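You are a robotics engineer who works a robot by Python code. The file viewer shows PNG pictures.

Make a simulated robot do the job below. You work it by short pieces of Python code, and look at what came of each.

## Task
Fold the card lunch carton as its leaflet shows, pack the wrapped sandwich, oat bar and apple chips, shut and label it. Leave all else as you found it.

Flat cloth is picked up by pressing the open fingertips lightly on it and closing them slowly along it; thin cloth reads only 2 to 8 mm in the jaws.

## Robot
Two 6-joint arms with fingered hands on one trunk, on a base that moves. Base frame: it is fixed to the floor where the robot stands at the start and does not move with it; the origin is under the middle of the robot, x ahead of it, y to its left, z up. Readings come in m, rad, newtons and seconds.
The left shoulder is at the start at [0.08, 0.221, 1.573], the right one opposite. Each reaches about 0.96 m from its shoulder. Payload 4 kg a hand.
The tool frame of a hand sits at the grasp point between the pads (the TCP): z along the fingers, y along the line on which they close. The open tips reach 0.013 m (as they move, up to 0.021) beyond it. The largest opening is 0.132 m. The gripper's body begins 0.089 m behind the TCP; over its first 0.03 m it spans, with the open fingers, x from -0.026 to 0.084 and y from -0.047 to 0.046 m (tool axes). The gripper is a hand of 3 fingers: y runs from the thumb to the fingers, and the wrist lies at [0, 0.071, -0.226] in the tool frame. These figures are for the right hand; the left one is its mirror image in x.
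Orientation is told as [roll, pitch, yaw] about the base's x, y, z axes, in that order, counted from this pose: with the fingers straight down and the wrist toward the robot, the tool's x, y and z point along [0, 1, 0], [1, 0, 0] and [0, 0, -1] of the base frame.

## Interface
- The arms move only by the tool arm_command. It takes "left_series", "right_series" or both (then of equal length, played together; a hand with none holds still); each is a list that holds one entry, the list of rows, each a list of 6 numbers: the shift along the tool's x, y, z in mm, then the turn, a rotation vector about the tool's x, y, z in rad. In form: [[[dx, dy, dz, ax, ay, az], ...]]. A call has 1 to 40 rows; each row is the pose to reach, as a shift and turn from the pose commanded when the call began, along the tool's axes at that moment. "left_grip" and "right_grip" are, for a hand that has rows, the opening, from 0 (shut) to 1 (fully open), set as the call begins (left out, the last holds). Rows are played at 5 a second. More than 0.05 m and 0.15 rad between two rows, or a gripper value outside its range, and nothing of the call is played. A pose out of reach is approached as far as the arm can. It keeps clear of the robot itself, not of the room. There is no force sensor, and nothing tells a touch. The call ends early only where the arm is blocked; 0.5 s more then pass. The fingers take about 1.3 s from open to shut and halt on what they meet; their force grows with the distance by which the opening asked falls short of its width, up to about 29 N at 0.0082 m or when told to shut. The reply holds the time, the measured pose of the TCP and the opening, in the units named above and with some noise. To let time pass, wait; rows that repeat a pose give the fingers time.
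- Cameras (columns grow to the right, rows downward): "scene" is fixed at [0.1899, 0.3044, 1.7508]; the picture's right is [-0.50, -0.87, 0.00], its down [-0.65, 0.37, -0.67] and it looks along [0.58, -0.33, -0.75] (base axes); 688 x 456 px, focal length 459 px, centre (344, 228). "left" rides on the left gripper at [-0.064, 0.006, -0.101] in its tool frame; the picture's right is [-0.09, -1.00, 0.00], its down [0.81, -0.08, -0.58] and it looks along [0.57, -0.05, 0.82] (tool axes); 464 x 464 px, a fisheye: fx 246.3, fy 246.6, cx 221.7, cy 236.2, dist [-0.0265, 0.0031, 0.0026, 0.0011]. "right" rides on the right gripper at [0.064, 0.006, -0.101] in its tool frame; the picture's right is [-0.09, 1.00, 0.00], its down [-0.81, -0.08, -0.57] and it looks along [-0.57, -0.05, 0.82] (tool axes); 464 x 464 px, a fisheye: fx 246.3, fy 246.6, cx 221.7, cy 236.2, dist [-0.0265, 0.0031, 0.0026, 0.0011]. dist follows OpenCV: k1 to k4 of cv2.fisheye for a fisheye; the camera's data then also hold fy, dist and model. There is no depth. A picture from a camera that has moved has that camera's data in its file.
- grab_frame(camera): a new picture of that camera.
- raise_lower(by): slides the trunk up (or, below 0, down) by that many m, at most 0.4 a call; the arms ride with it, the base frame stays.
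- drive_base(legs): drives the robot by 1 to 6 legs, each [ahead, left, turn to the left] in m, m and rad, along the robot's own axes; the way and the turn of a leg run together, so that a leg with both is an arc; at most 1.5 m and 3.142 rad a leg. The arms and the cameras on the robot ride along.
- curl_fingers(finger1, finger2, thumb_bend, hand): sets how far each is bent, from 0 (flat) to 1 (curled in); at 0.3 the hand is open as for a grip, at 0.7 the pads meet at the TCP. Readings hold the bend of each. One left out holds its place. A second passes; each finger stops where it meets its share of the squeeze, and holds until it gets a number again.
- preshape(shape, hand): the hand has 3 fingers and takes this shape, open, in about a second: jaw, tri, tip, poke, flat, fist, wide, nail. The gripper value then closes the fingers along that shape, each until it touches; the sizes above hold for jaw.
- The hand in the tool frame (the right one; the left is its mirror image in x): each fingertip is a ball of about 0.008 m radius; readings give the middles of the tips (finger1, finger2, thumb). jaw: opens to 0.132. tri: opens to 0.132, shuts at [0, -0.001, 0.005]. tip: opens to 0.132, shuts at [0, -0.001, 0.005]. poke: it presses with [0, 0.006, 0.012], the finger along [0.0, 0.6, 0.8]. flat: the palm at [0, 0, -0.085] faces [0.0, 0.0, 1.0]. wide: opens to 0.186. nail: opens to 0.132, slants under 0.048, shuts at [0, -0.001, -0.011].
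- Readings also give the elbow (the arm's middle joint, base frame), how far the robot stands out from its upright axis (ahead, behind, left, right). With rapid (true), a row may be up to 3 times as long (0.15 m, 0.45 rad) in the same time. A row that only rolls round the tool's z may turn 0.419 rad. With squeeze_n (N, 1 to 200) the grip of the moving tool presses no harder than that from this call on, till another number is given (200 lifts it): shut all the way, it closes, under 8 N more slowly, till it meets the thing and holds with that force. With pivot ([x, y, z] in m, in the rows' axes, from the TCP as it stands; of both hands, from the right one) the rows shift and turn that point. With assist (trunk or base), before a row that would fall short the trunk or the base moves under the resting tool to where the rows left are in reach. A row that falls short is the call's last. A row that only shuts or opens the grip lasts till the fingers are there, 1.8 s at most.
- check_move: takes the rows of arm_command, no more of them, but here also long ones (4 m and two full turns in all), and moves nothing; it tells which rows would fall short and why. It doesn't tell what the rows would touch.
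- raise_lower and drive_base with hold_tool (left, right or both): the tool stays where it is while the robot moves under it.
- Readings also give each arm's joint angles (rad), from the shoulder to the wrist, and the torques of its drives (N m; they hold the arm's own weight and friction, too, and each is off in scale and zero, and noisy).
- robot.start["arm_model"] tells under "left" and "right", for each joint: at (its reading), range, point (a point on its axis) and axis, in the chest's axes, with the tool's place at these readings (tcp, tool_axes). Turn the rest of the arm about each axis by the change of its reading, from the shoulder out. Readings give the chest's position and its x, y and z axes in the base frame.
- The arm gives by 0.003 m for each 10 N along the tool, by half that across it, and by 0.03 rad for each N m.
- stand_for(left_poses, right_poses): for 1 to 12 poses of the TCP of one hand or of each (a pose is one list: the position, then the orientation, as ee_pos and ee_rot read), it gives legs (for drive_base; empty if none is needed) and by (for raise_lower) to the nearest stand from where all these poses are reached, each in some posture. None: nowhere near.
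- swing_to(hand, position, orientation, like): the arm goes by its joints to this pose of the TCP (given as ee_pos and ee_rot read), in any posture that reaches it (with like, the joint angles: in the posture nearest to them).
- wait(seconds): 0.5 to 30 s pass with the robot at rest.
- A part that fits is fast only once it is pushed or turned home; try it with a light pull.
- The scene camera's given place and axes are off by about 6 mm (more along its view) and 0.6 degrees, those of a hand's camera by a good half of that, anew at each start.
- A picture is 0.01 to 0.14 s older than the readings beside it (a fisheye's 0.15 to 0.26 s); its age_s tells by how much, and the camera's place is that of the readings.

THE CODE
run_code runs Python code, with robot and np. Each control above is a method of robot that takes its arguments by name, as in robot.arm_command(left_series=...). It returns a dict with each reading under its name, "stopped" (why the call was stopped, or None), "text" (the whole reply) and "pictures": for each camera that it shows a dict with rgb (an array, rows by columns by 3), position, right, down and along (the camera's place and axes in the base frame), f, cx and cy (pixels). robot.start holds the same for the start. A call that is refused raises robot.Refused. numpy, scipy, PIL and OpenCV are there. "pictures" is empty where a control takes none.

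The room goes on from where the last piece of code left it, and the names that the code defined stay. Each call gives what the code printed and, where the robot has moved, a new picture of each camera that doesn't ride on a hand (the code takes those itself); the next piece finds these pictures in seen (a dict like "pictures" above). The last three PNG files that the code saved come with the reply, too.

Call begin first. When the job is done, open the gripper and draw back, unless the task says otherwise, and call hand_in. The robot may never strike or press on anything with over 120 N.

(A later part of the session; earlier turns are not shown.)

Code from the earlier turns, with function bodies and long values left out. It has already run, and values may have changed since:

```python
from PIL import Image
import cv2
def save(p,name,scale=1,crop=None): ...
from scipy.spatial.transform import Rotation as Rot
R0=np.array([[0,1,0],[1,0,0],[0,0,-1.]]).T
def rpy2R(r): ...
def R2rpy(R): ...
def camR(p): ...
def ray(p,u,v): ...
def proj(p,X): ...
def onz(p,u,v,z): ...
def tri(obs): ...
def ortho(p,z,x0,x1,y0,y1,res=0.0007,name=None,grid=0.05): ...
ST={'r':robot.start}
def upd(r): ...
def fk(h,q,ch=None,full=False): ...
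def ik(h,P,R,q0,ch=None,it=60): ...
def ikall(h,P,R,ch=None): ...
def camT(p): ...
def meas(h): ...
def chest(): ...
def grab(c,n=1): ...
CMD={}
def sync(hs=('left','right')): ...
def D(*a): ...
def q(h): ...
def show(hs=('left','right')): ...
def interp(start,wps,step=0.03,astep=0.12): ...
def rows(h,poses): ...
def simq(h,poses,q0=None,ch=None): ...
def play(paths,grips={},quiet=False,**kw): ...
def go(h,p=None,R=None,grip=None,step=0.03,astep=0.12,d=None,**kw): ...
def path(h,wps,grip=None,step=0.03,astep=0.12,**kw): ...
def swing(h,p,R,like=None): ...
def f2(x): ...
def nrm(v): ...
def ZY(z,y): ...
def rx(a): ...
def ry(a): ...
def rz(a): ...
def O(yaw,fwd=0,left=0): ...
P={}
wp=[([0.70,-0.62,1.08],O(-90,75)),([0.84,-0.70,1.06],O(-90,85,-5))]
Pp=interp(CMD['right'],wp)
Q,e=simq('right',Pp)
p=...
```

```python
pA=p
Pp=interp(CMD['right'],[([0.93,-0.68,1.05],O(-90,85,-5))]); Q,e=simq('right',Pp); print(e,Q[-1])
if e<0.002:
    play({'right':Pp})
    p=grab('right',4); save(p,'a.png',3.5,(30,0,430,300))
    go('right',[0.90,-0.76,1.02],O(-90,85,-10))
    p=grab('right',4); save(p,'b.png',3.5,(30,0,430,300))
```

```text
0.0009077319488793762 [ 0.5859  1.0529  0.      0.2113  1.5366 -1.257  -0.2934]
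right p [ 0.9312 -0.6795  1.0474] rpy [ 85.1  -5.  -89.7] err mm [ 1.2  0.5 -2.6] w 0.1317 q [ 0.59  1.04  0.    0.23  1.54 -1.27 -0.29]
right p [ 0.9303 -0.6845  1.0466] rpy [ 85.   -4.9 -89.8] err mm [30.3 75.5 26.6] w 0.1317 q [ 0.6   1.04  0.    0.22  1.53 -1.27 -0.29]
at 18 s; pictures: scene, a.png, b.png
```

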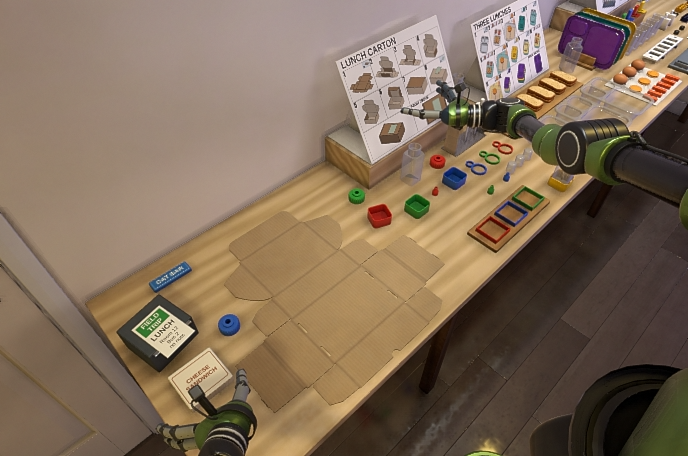

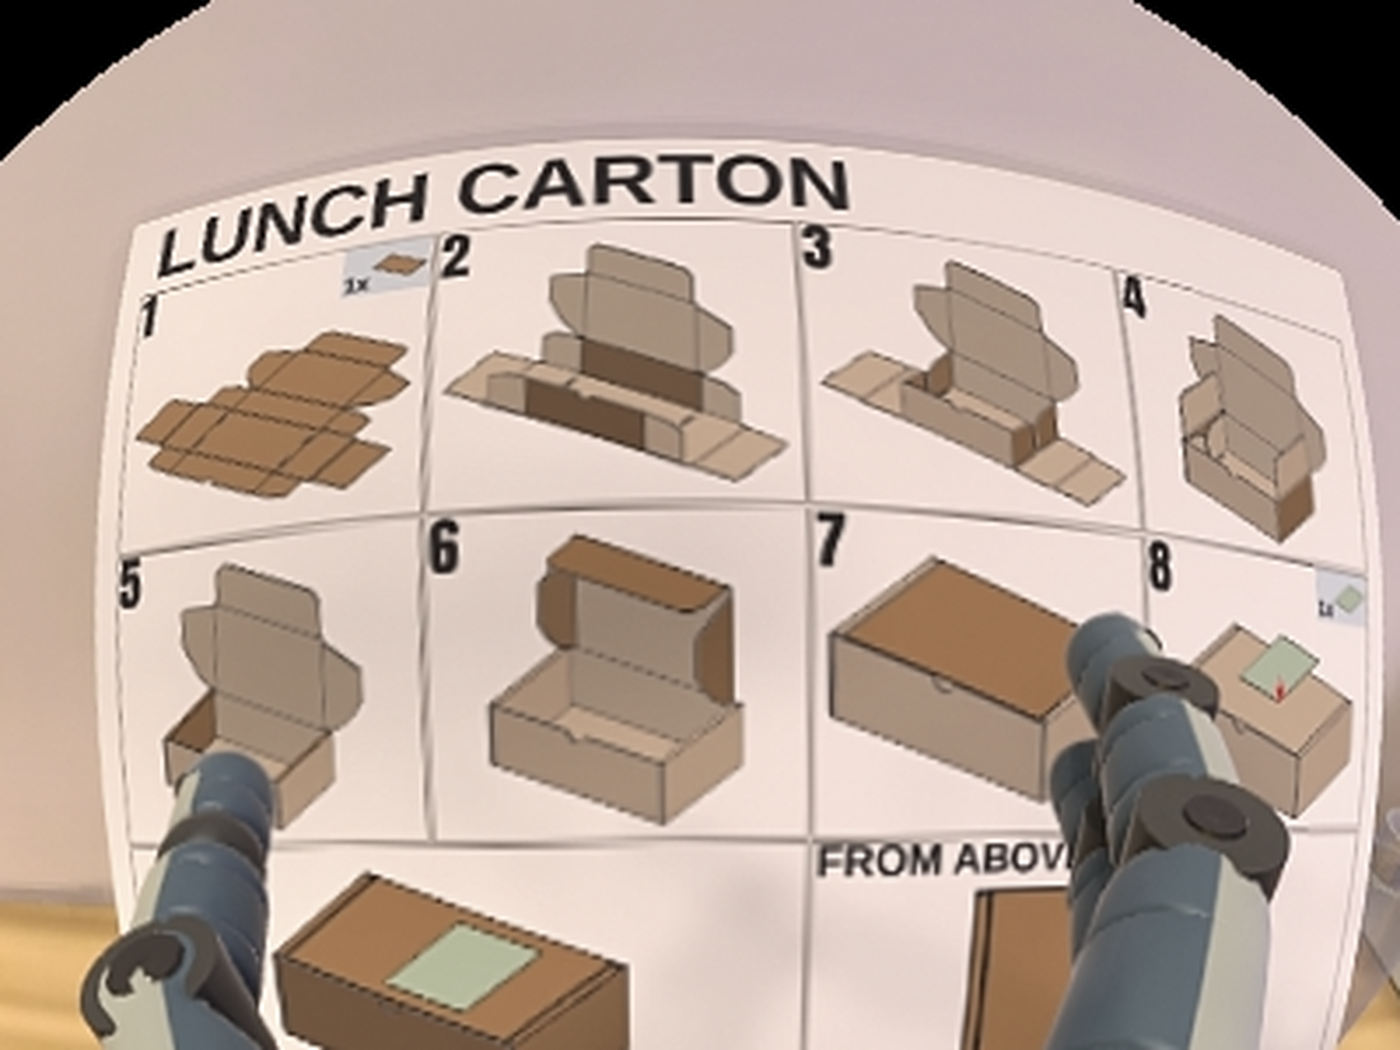

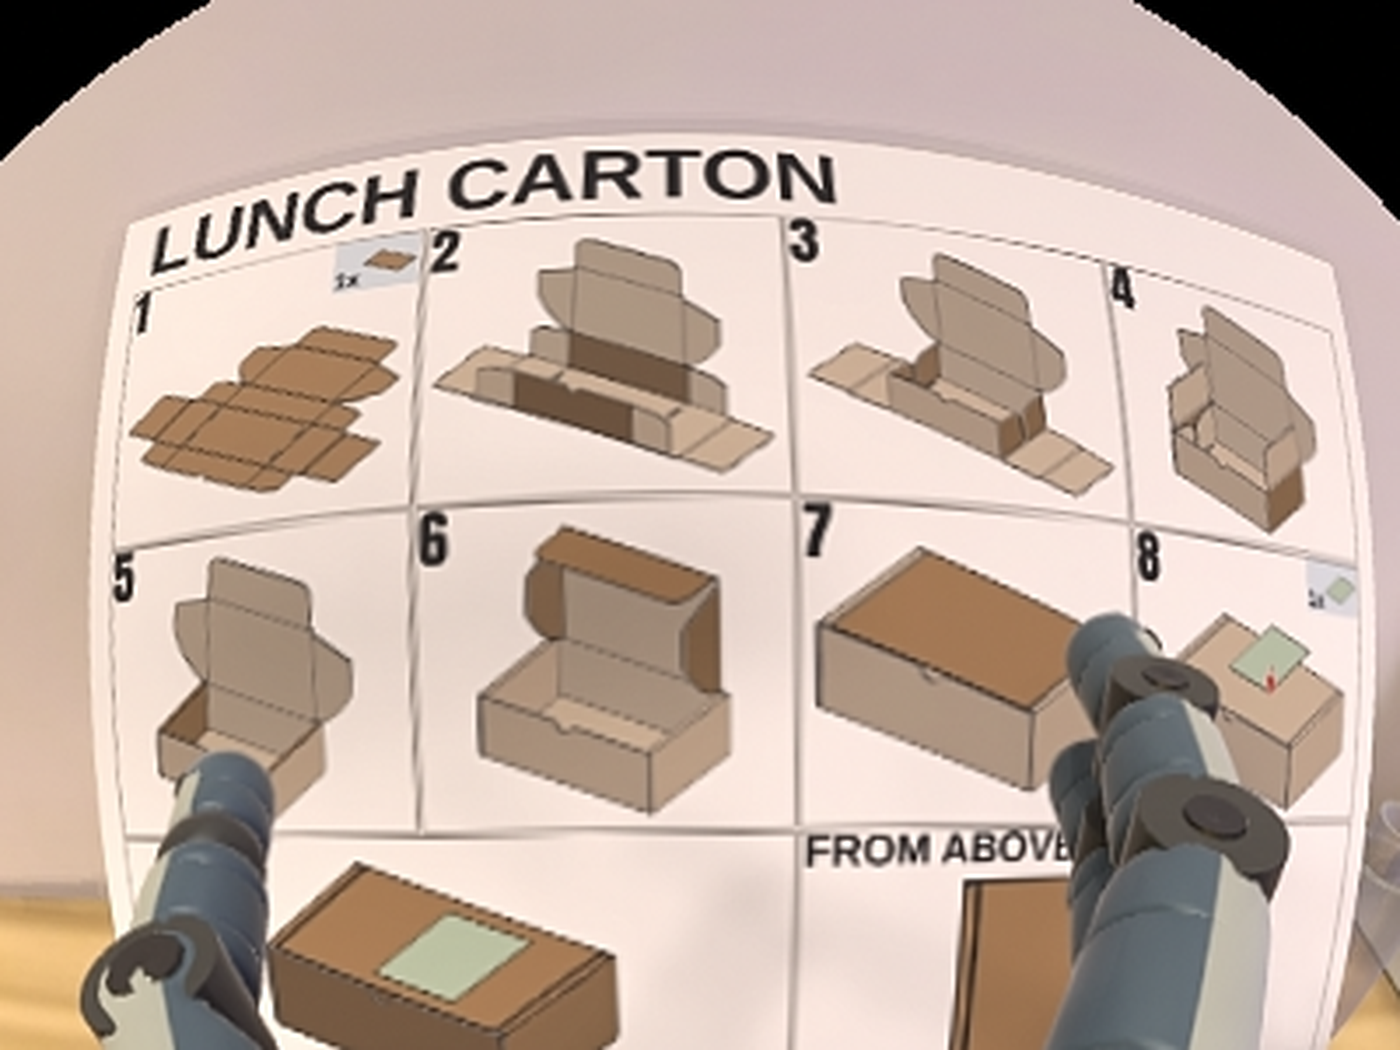

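```python
print({k:v for k,v in ST['r'].items() if k not in robot.start}); print(ST['r']['text'][:300]); print(ST['r']['text'][-400:])
sync()
_play=play
def play(paths,grips={},force=False,**kw):
    for h,v in paths.items():
        Q,e=simq(h,v)
        if e>0.003 and not force:
            print('IK fail',h,round(e,4),Q[-1].round(2)); raise RuntimeError('ik')
    ok=_play(paths,grips,**kw)
    ex={k:v for k,v in ST['r'].items() if k not in robot.start}
    if ex: print(ex)
    return ok
def both(wl,wr,gl=None,gr=None,step=0.03,astep=0.12,**kw):
    return play({'left':interp(CMD['left'],wl,step,astep),'right':interp(CMD['right'],wr,step,astep)},{'left':gl,'right':gr},**kw)
both([([0.68,0.0,0.98],O(90,50))],[([0.80,-0.62,1.06],O(-90,75)),([0.68,-0.33,0.98],O(-90,50))])
pl=grab('left',3);pr=grab('right',3);save(pl,'a.png',2.5);save(pr,'b.png',2.5)
```

```text
{'right hand out of reach, approached as far as the arm can': 'row 1 (row 1: the arm is stretched; short by 0.019 m and 0.017 rad)', "right joints allow a turn about the tool's z of": [0.0, -2.967]}
t: 17.5
left_ee_pos: [0.57, 0.3625, 0.9741]
left_ee_rot: [-0.874, 0.0, 1.806]
left_grip_width: 0.1317
left_shape: jaw
left_bend: [0.3, 0.3, 0.3]
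left_fingertips: [[-0.012, 0.0737, 0.0046], [0.0119, 0.0738, 0.0052], [0.0005, -0.0752, 0.0042]]
left_joint angles: [0.654, 0.059, 0.0, 1.984, 1.073, -1.72
s the arm can: row 1 (row 1: the arm is stretched; short by 0.019 m and 0.017 rad)
right joints allow a turn about the tool's z of: [0.0, -2.967]
trunk travel left (down, up): [-0.621, 0.219]
robot x, y, heading: [0.114, -0.1348, 0.238]
stands out: [0.869, 0.29, 0.519, 0.65]
chest position: [0.1173, -0.1378, 1.3678]
chest axes: [[0.9732, 0.23, -0.0027], [-0.23, 0.9732, 0.0007], [0.0028, 0.0, 1.0]]
left p [ 0.68   -0.002   0.9769] rpy [-49.9  -0.1  90. ] err mm [-0.  -2.  -3.1] w 0.1317 q [ 0.03 -0.03  0.    2.09  0.75 -1.3   1.3 ]
right p [ 0.6766 -0.3282  0.9796] rpy [ 50.   -0.7 -90.4] err mm [-3.4  1.8 -0.4] w 0.1317 q [ 0.04 -0.03  0.    2.11  0.75 -1.32  1.3 ]
{"left joints allow a turn about the tool's z of": [1.396, -1.222], "right joints allow a turn about the tool's z of": [1.222, -1.396]}
at 22 s; pictures: scene, a.png, b.png
```

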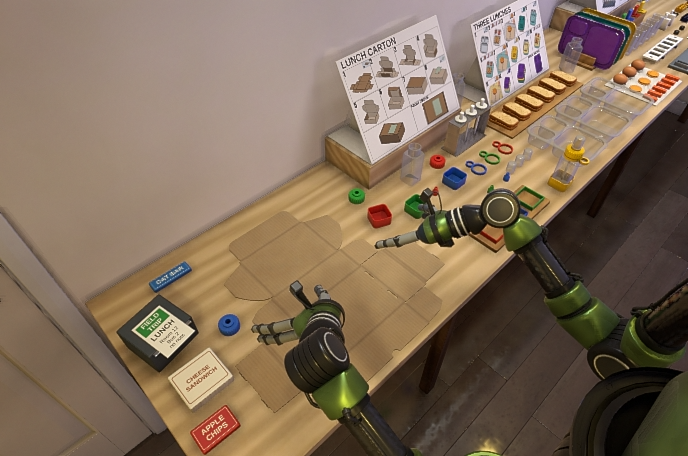

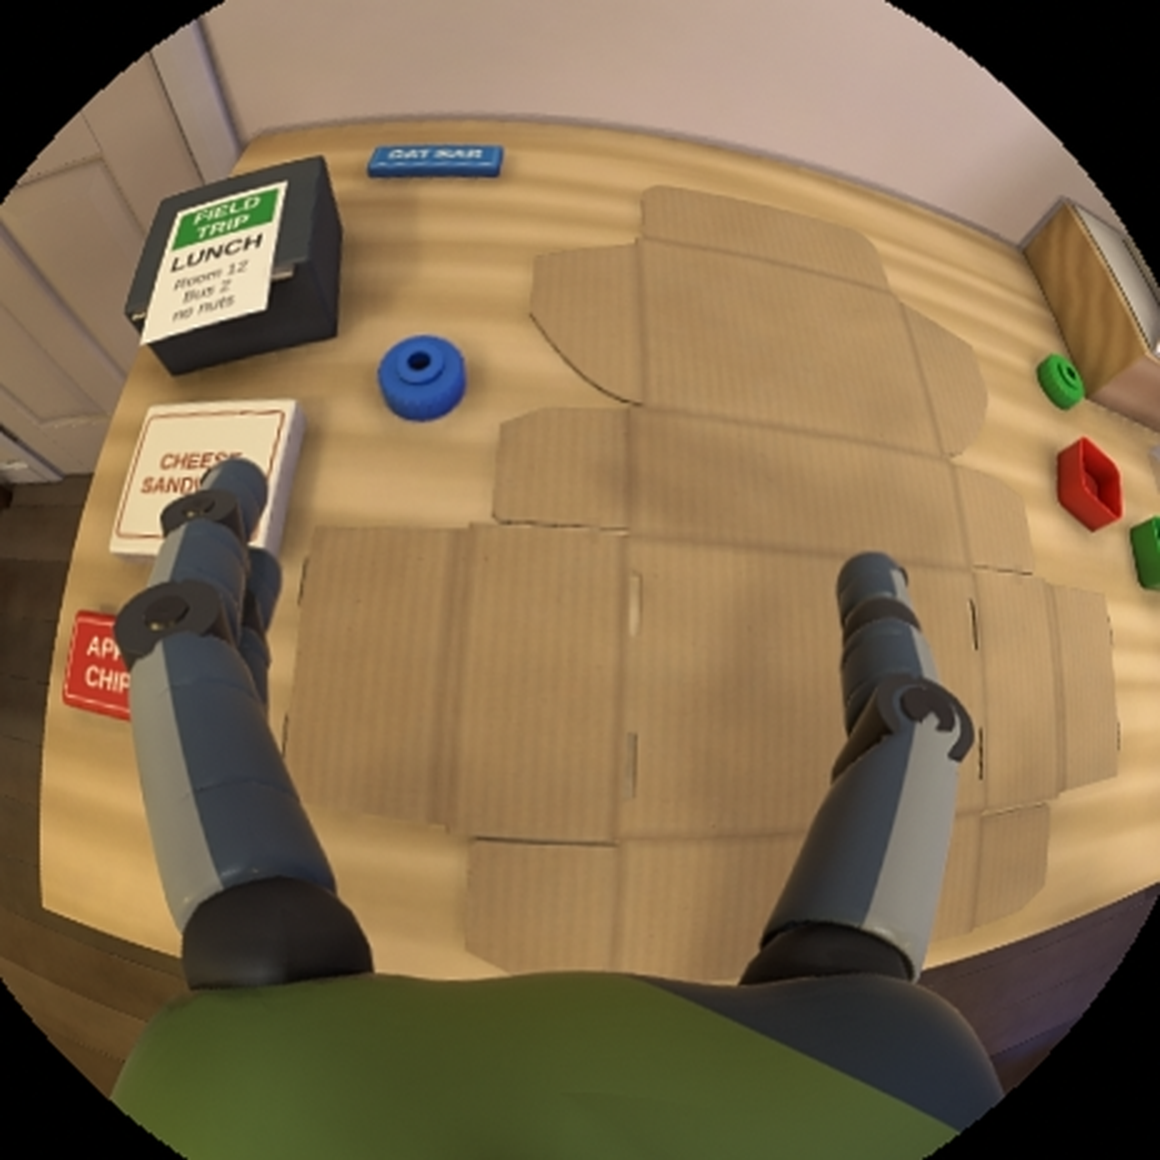

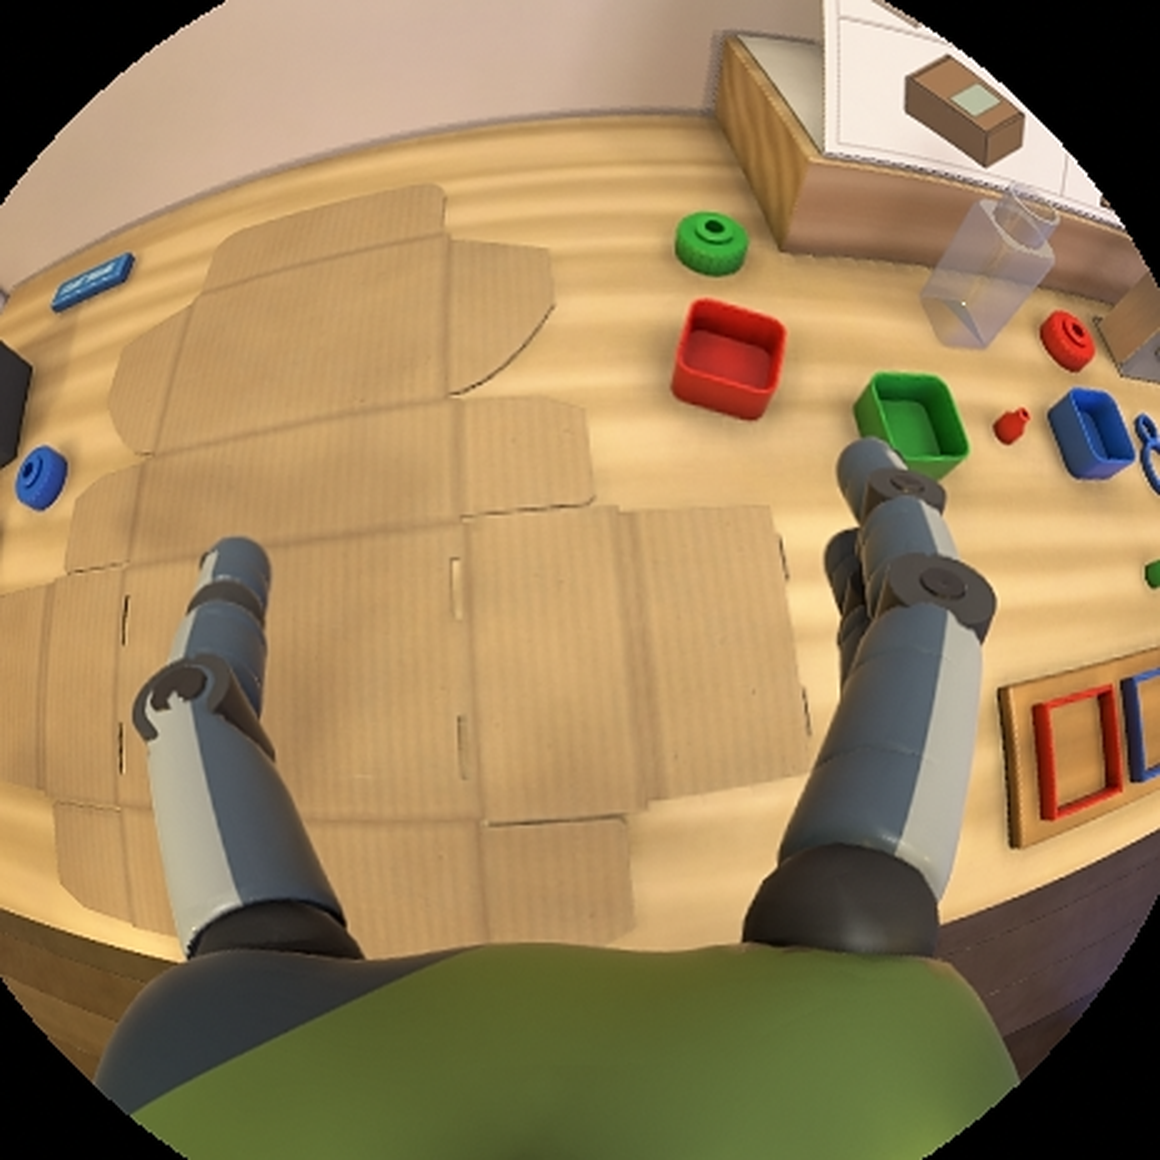

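```python
def s(u,v,k=2.5): return (u+.5)/k-.5,(v+.5)/k-.5
pairs=[((628,533),(124,566)),((972,570),(464,519)),((616,845),(120,808)),((981,814),(484,823)),((950,456),(452,394)),((641,404),(152,453)),((900,297),(447,237)),((638,238),(197,296)),((1103,593),(769,506))]
for a,b in pairs: print(tri([(pl,*s(*a)),(pr,*s(*b))]))
ortho(pl,0.785,0.48,1.10,-0.5,0.35,0.0006,'a.png');ortho(pr,0.785,0.48,1.10,-0.6,0.25,0.0006,'b.png');
```

```text
(array([ 0.7559, -0.0462,  0.8036]), [0.0019, 0.0019])
(array([ 0.7594, -0.2756,  0.8001]), [0.0028, 0.0028])
(array([ 0.6033, -0.0473,  0.8005]), [0.0021, 0.0021])
(array([ 0.6058, -0.2781,  0.7959]), [0.0019, 0.0019])
(array([ 0.8369, -0.2698,  0.8035]), [0.0022, 0.0022])
(array([ 0.8361, -0.0533,  0.8011]), [0.0025, 0.0025])
(array([ 0.9763, -0.2626,  0.8033]), [0.0016, 0.0016])
(array([ 0.9809, -0.0541,  0.7991]), [0.0026, 0.0026])
(array([ 0.7559, -0.4372,  0.7982]), [0.0017, 0.0017])
at 22 s; pictures: a.png, b.png
```

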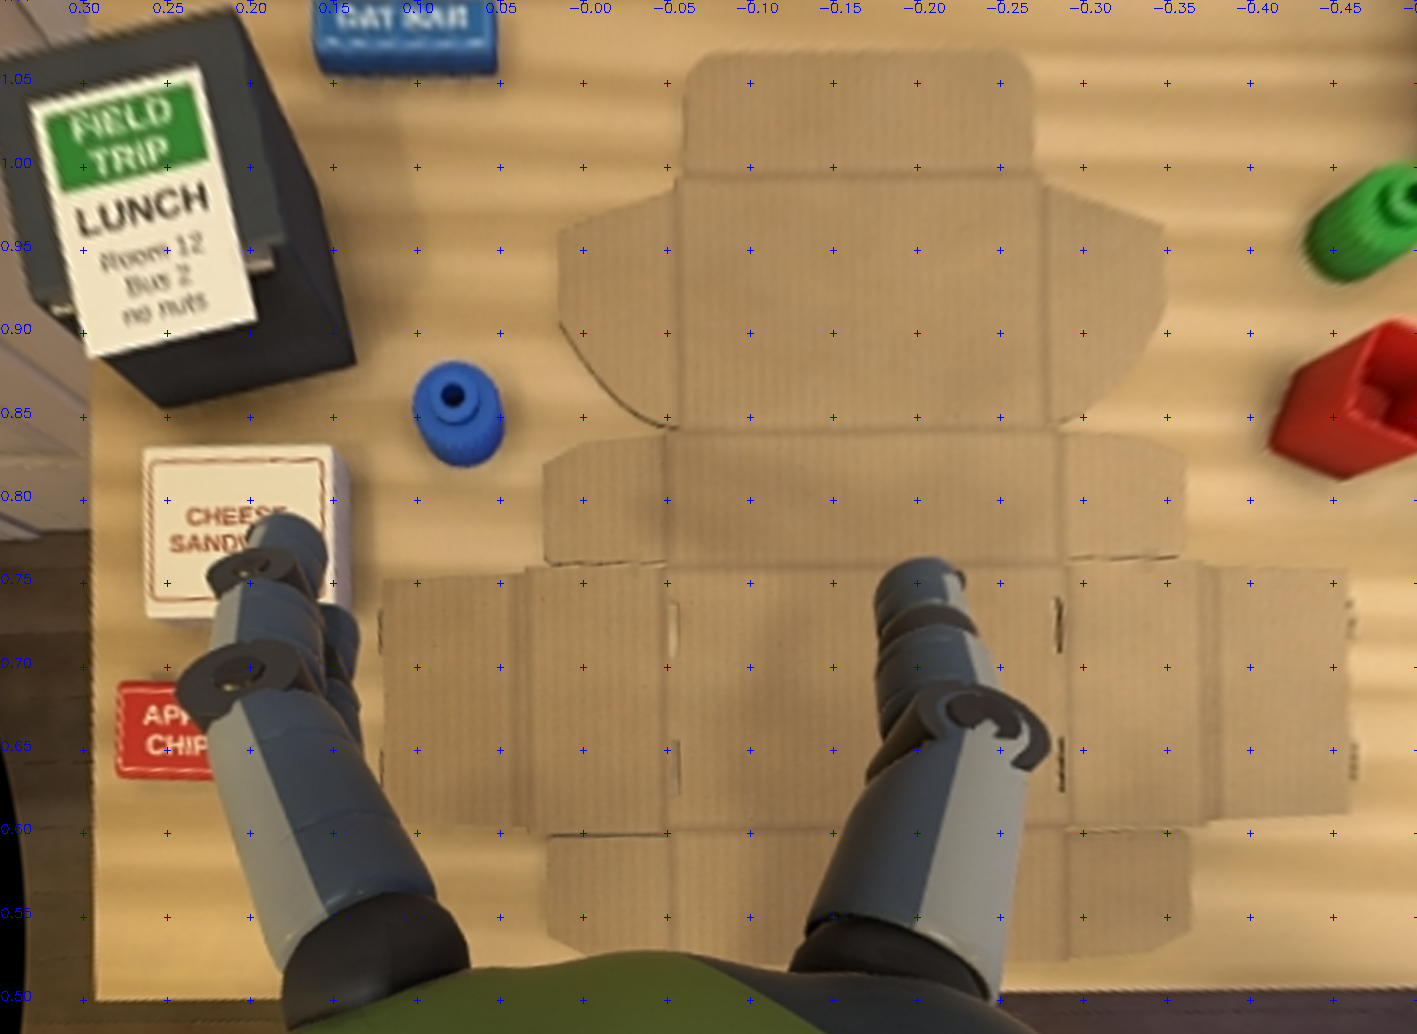

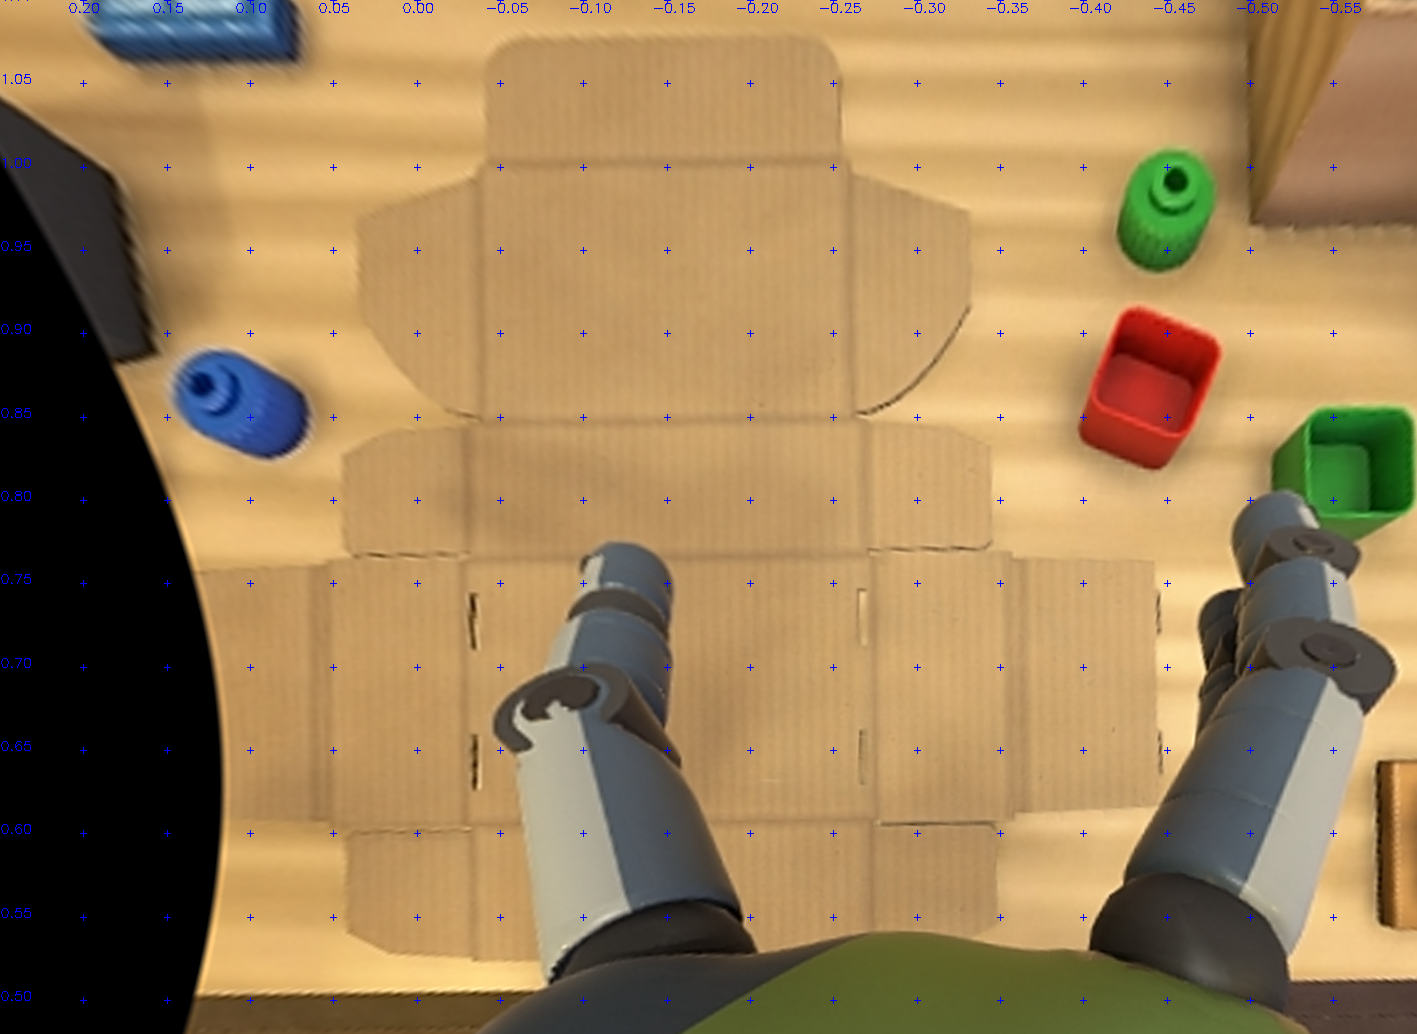

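```python
def play(paths,grips={},force=False,**kw):
    for h,v in paths.items():
        Q,e=simq(h,v)
        if e>0.003 and not force:
            print('IK fail',h,round(e,4),Q[-1].round(2)); raise RuntimeError('ik')
    ok=_play(paths,grips,**kw)
    ex={k:v for k,v in ST['r'].items() if k not in robot.start and 'allow a turn' not in k}
    if ex: print(ex)
    if any('out of reach' in k for k in ex): sync(paths.keys()); return False
    return ok
def shape(h,sh): 
    r=upd(robot.preshape(shape=sh,hand=h)); return r
def grip(h,g,n=1,**kw): return play({h:[CMD[h]]*n},{h:g},quiet=True,**kw)
def tips(h): return np.array(ST['r'][h+'_fingertips'])
def tipsW(h):
    p,R=meas(h); return p+tips(h)@R.T
def curl(h,**k): return upd(robot.curl_fingers(hand=h,**k))
def tile(ims,name,cols=3,scale=1):
    ims=[cv2.resize(i,None,fx=scale,fy=scale,interpolation=cv2.INTER_CUBIC) for i in ims]
    while len(ims)%cols: ims.append(np.zeros_like(ims[0]))
    Image.fromarray(np.vstack([np.hstack(ims[i:i+cols]) for i in range(0,len(ims),cols)])).save(name)
both([([0.70,-0.04,1.12],O(90,45,-45))],[([0.74,-0.25,0.98],rz(20)@O(-90,70))])
ims=[];ims2=[]
def snap(t):
    print(t,tips('right').tolist(),ST['r']['right_bend'],ST['r']['right_grip_width']); robot.wait(seconds=0.5); ims.append(grab('left')['rgb']); ims2.append(grab('right')['rgb'])
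snap('jaw')
grip('right',0); snap('jaw shut')
shape('right','nail'); snap('nail'); grip('right',0.3); snap('nail .3'); grip('right',0.); snap('nail 0')
shape('right','poke'); snap('poke'); shape('right','flat'); snap('flat'); shape('right','wide'); snap('wide'); shape('right','fist'); snap('fist')
tile(ims,'a.png');tile(ims2,'b.png')
```

```text
left p [ 0.7018 -0.0386  1.1195] rpy [-44.7  45.   90. ] err mm [ 1.8  1.4 -0.5] w 0.1317 q [ 0.17  0.15  0.    2.08  1.37 -1.21  1.73]
right p [ 0.7379 -0.2484  0.9795] rpy [ 70.   -0.3 -69.9] err mm [-2.1  1.6 -0.5] w 0.1317 q [ 0.01  0.07  0.    1.79  1.15 -1.21  0.66]
jaw [[0.012, 0.0742, 0.004], [-0.0117, 0.0742, 0.0047], [-0.0001, -0.0753, 0.0046]] [0.3, 0.3, 0.3] 0.1317
jaw shut [[0.0121, 0.0009, 0.0027], [-0.0116, 0.0011, 0.0028], [-0.0005, 0.0011, 0.0002]] [0.73, 0.73, 0.73] 0.0
nail [[0.0116, 0.0661, 0.0083], [-0.0115, 0.0661, 0.0079], [0.0006, -0.0698, 0.0059]] [0.34, 0.34, 0.28] 0.1322
nail .3 [[0.0119, 0.0279, -0.0113], [-0.0116, 0.0278, -0.0108], [0.0003, -0.0291, -0.0126]] [0.62, 0.62, 0.48] 0.0406
nail 0 [[0.0123, 0.0006, -0.0137], [-0.0116, 0.0015, -0.0141], [0.0, 0.0001, -0.0173]] [0.78, 0.78, 0.63] 0.0001
poke [[0.0123, 0.014, -0.0203], [-0.0121, 0.0134, -0.0196], [-0.0002, 0.0248, -0.0123]] [0.75, 0.75, 0.72] 0.0001
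flat [[0.0115, 0.0126, 0.0147], [-0.0117, 0.0133, 0.0154], [0.0, 0.0214, 0.0017]] [0.62, 0.62, 0.0] 0.0001
wide [[0.0123, 0.0942, -0.0053], [-0.0119, 0.0947, -0.0052], [-0.0003, -0.098, -0.0098]] [0.09, 0.09, 0.22] 0.185
fist [[0.0116, -0.0355, -0.0748], [-0.0118, -0.0367, -0.075], [-0.0007, -0.0002, 0.0068]] [1.0, 1.0, 0.7] 0.0001
at 44 s; pictures: scene, a.png, b.png
```

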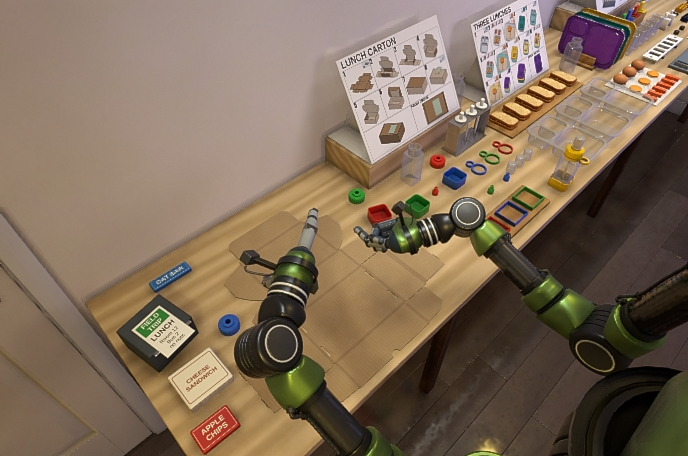

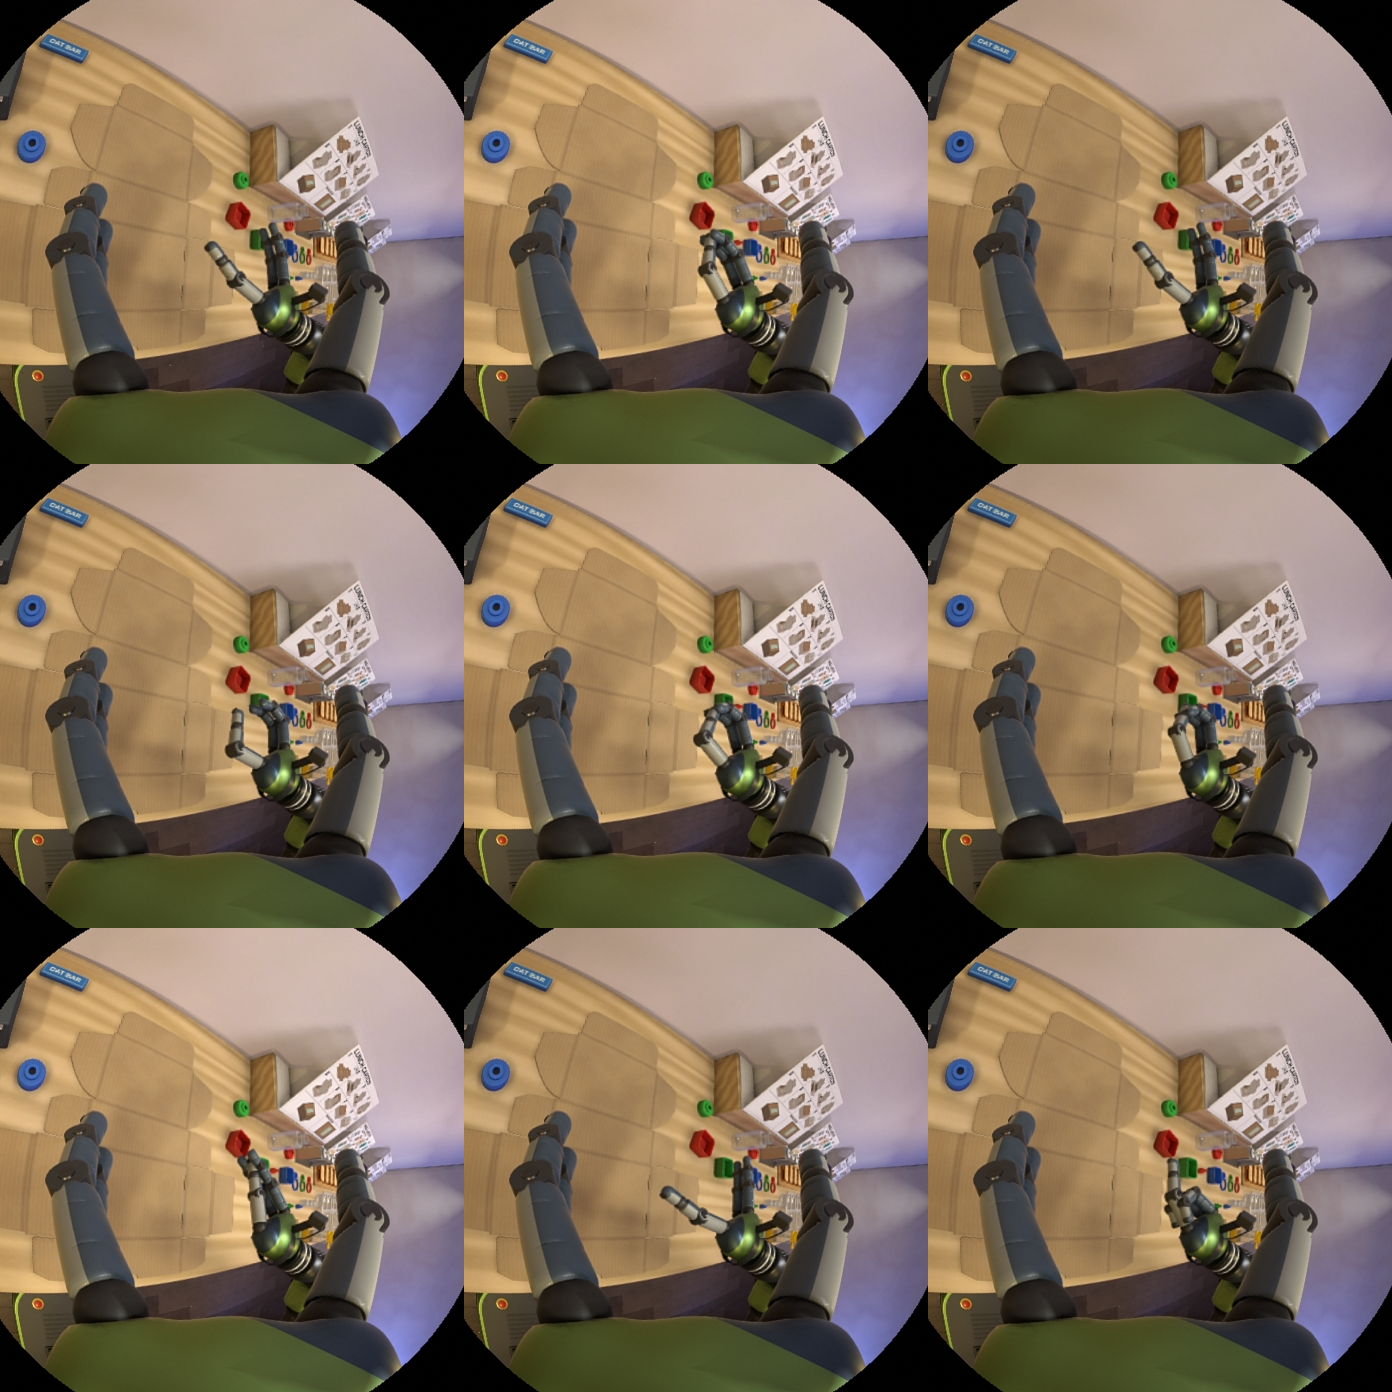

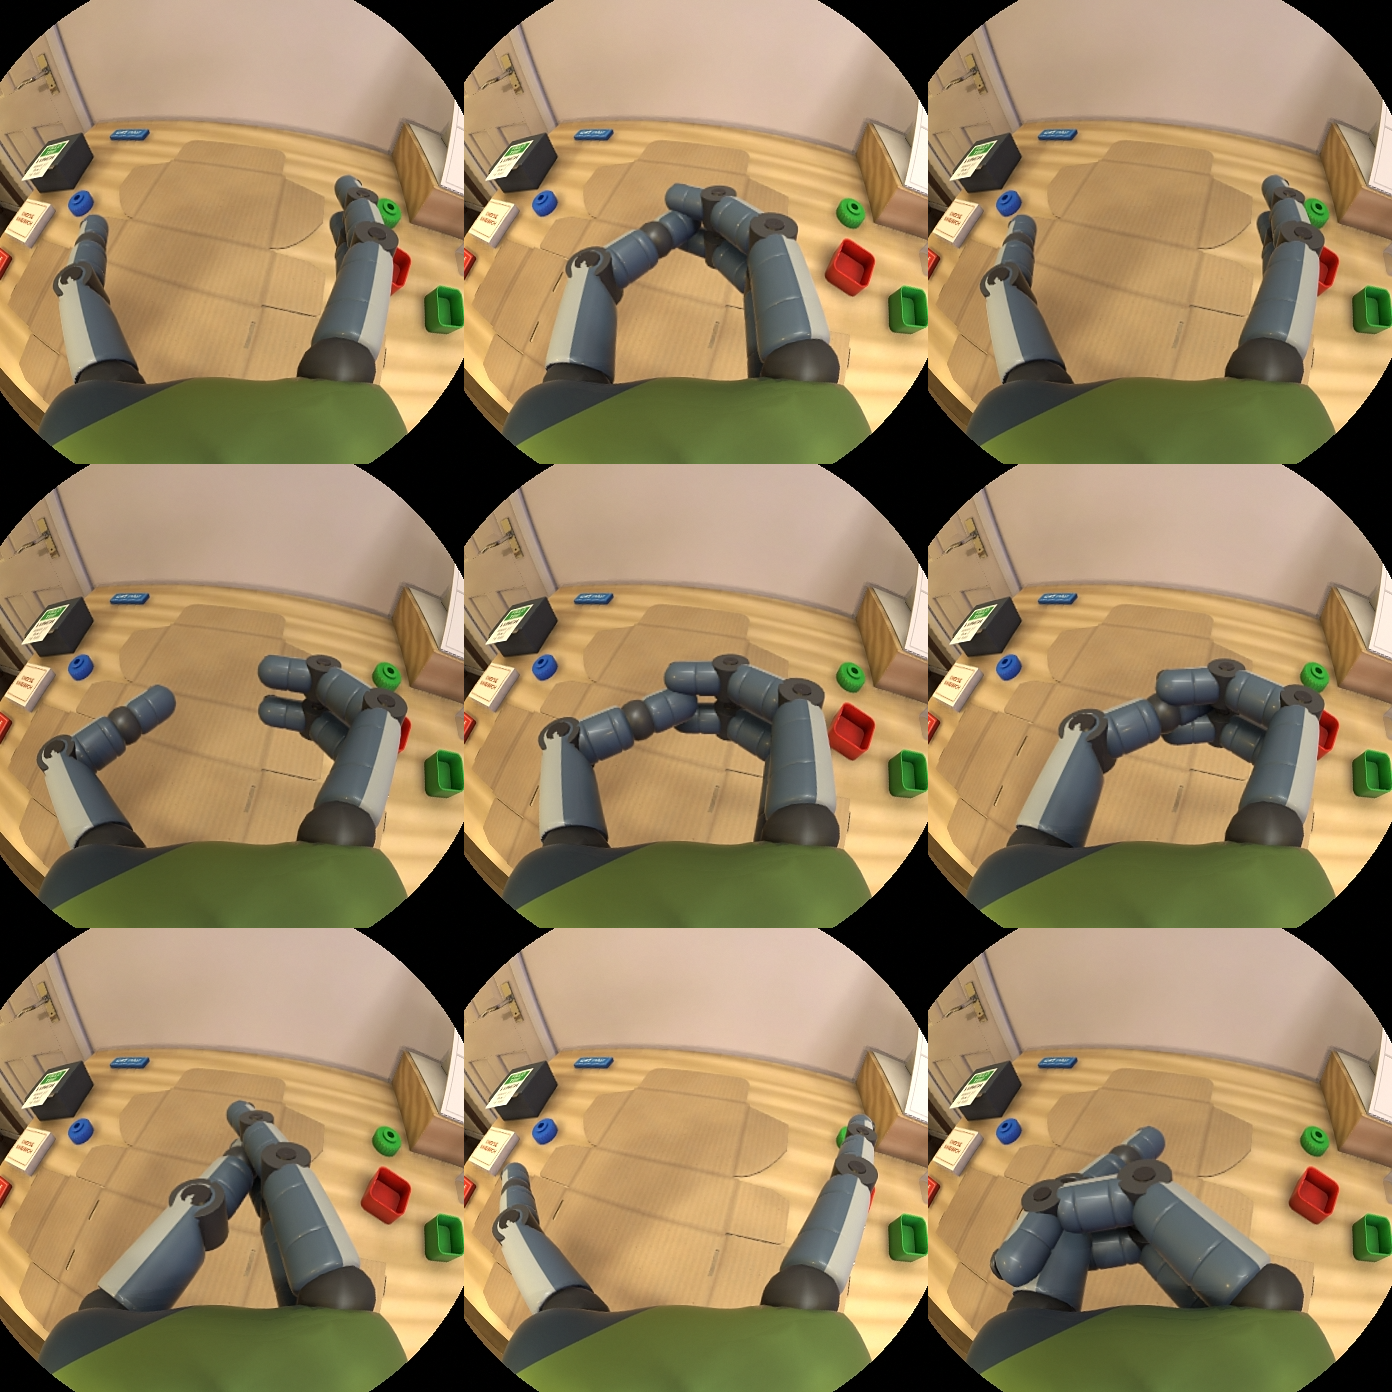

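```python
def prof(h,p=None,x=0.008,res=0.0005):
    if p is None: p=grab(h)
    P0,R=meas(h); sg=1 if h=='right' else -1
    ys=np.arange(-0.12,0.12,res); zs=np.arange(0.04,-0.11,-res)
    Z,Y=np.meshgrid(zs,ys,indexing='ij'); X=np.stack([np.full_like(Y,x*sg),Y,Z],-1)@R.T+P0
    uv=proj(p,X).astype(np.float32); im=cv2.remap(p['rgb'],uv[...,0],uv[...,1],cv2.INTER_CUBIC)
    for y in np.arange(-0.1,0.11,0.02):
        for z in np.arange(-0.1,0.03,0.02):
            cv2.drawMarker(im,(int((y+0.12)/res),int((0.04-z)/res)),(255,0,0) if abs(y)+abs(z)<1e-6 else (0,0,255),cv2.MARKER_CROSS,7,1)
    return im
shape('right','jaw'); ims=[]
for b in [0,0.15,0.3,0.4,0.5,0.6,0.66,0.7]:
    curl('right',finger1=b,finger2=b,thumb_bend=b); robot.wait(seconds=0.5); print(b,tips('right').tolist()); ims.append(prof('right'))
curl('right',finger1=0.3,finger2=0.3,thumb_bend=0.3)
curl('right',finger1=0.85,finger2=0.85,thumb_bend=0.0); robot.wait(seconds=0.5);print(tips('right').tolist()); ims.append(prof('right'))
curl('right',finger1=0.3,finger2=0.3,thumb_bend=0.3)
shape('right','poke'); robot.wait(seconds=0.5);print('poke',tips('right').tolist(),ST['r']['right_bend']); ims.append(prof('right'))
shape('right','jaw');shape('right','flat'); robot.wait(seconds=0.5);print('flat',tips('right').tolist()); ims.append(prof('right'))
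shape('right','jaw');shape('right','tip'); grip('right',0.1);robot.wait(seconds=0.5);print('tip',tips('right').tolist()); ims.append(prof('right'))
shape('right','jaw')
tile(ims,'a.png')
```

```text
0 [[0.0119, -0.0424, -0.0291], [-0.0118, -0.0428, -0.029], [0.0, -0.0332, 0.0152]]
0.15 [[0.0124, -0.0412, -0.0308], [-0.0119, -0.0423, -0.0298], [-0.0001, -0.0323, 0.0151]]
0.3 [[0.0115, -0.0426, -0.0296], [-0.0119, -0.0423, -0.0298], [0.0001, -0.0276, 0.0141]]
0.4 [[0.0118, -0.0445, -0.0325], [-0.0122, -0.045, -0.0325], [-0.0001, -0.0203, 0.008]]
0.5 [[0.0122, -0.0456, -0.0337], [-0.0118, -0.0462, -0.0343], [0.0004, -0.0175, 0.003]]
0.6 [[0.0123, -0.0454, -0.0333], [-0.0119, -0.0444, -0.0328], [0.0002, -0.0147, 0.0033]]
0.66 [[0.0126, -0.0415, -0.0306], [-0.0124, -0.0418, -0.0315], [-0.0002, -0.0111, 0.0043]]
0.7 [[0.0121, -0.039, -0.0304], [-0.0117, -0.0386, -0.0292], [0.0006, -0.008, 0.0056]]
[[0.0114, -0.0379, -0.0308], [-0.0125, -0.0382, -0.0314], [-0.0001, -0.0223, 0.0133]]
poke [[0.0122, -0.0024, -0.0294], [-0.0116, -0.0022, -0.0305], [0.0004, 0.0264, -0.0102]] [0.85, 0.85, 0.7]
flat [[0.0122, 0.0262, 0.0158], [-0.0124, 0.0264, 0.0158], [0.0001, 0.0243, 0.0012]]
tip [[0.012, 0.0144, 0.0044], [-0.0128, 0.0144, 0.0052], [0.0, -0.0147, 0.0043]]
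at 74 s; pictures: scene, a.png
```

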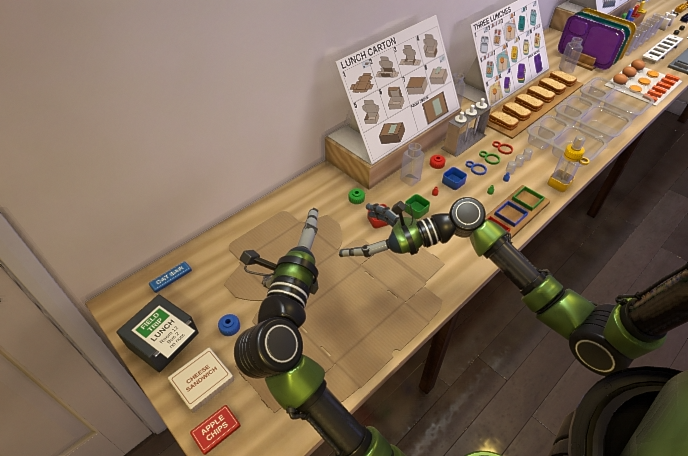

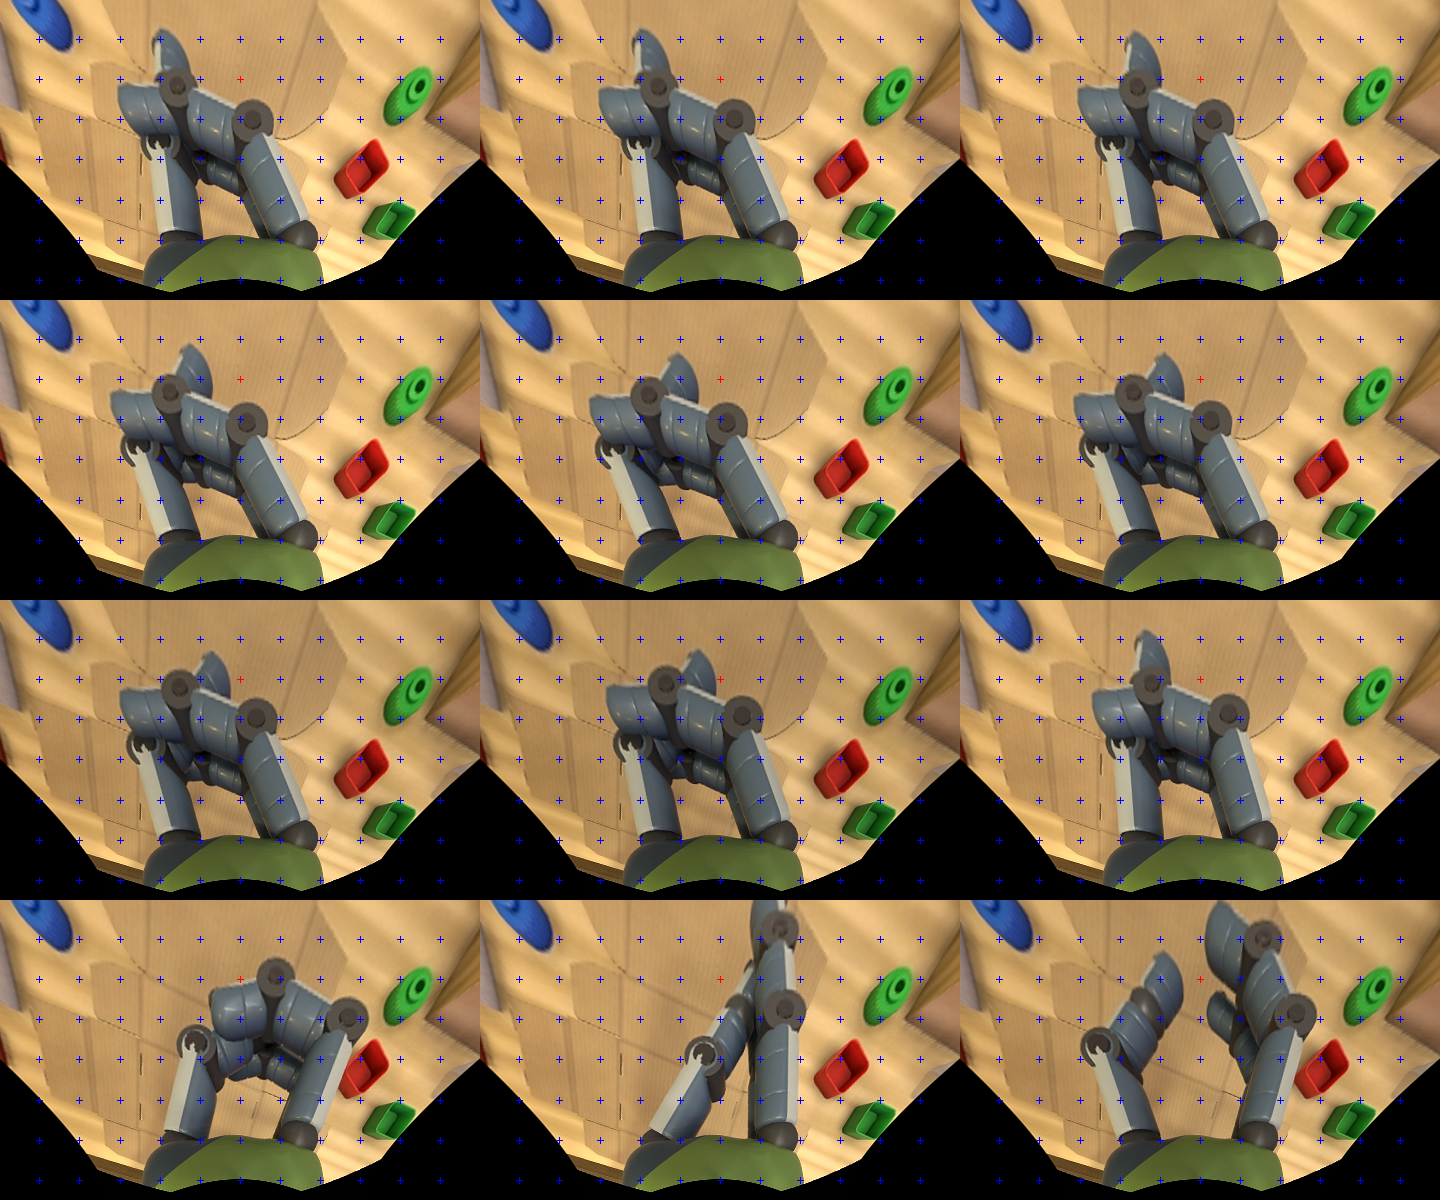

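```python
print(tips('right')); ims=[]
for b in [0,0.15,0.3,0.4,0.5,0.6,0.66,0.7]:
    curl('right',finger1=b,finger2=b,thumb_bend=b); robot.wait(seconds=0.5); print(b,tips('right').tolist()); ims.append(prof('right',x=0.012))
shape('right','jaw')
for g in [0.5,0.25,0.1,0.02]:
    grip('right',g); upd(robot.wait(seconds=0.5)); print('jaw',g,tips('right').tolist(),ST['r']['right_bend']); ims.append(prof('right',x=0.012))
grip('right',1)
tile(ims,'a.png')
```

```text
[[ 0.0119  0.0719  0.0062]
 [-0.0118  0.072   0.0053]
 [-0.0003 -0.0741  0.0044]]
0 [[0.012, 0.1028, -0.012], [-0.0118, 0.1031, -0.0133], [0.0004, -0.1043, -0.0156]]
0.15 [[0.0115, 0.0902, -0.0027], [-0.0116, 0.0903, -0.0033], [-0.0006, -0.0911, -0.0039]]
0.3 [[0.011, 0.0751, 0.0053], [-0.0112, 0.0744, 0.0049], [-0.0004, -0.0746, 0.0038]]
0.4 [[0.0124, 0.0581, 0.0052], [-0.0124, 0.0582, 0.0048], [0.0005, -0.0584, 0.004]]
0.5 [[0.0118, 0.0419, 0.0063], [-0.0122, 0.0409, 0.0051], [0.0004, -0.0428, 0.004]]
0.6 [[0.0123, 0.0245, 0.006], [-0.0127, 0.0244, 0.005], [-0.0002, -0.0266, 0.0034]]
0.66 [[0.0122, 0.0151, 0.0068], [-0.0121, 0.0147, 0.0047], [-0.0005, -0.0154, 0.0042]]
0.7 [[0.0121, 0.0072, 0.0053], [-0.0123, 0.0075, 0.0048], [0.0007, -0.0092, 0.0047]]
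jaw 0.5 [[0.0113, 0.0409, 0.0053], [-0.0121, 0.0406, 0.0048], [-0.0009, -0.0426, 0.0034]] [0.5, 0.5, 0.5]
jaw 0.25 [[0.0119, 0.0238, 0.005], [-0.0113, 0.0238, 0.005], [0.0002, -0.0255, 0.0041]] [0.6, 0.6, 0.6]
jaw 0.1 [[0.0124, 0.0144, 0.0048], [-0.012, 0.0137, 0.0056], [-0.0001, -0.0157, 0.0039]] [0.66, 0.66, 0.65]
jaw 0.02 [[0.012, 0.0094, 0.0049], [-0.0124, 0.0093, 0.0045], [0.0002, -0.0109, 0.0048]] [0.69, 0.69, 0.69]
at 95 s; pictures: scene, a.png
```

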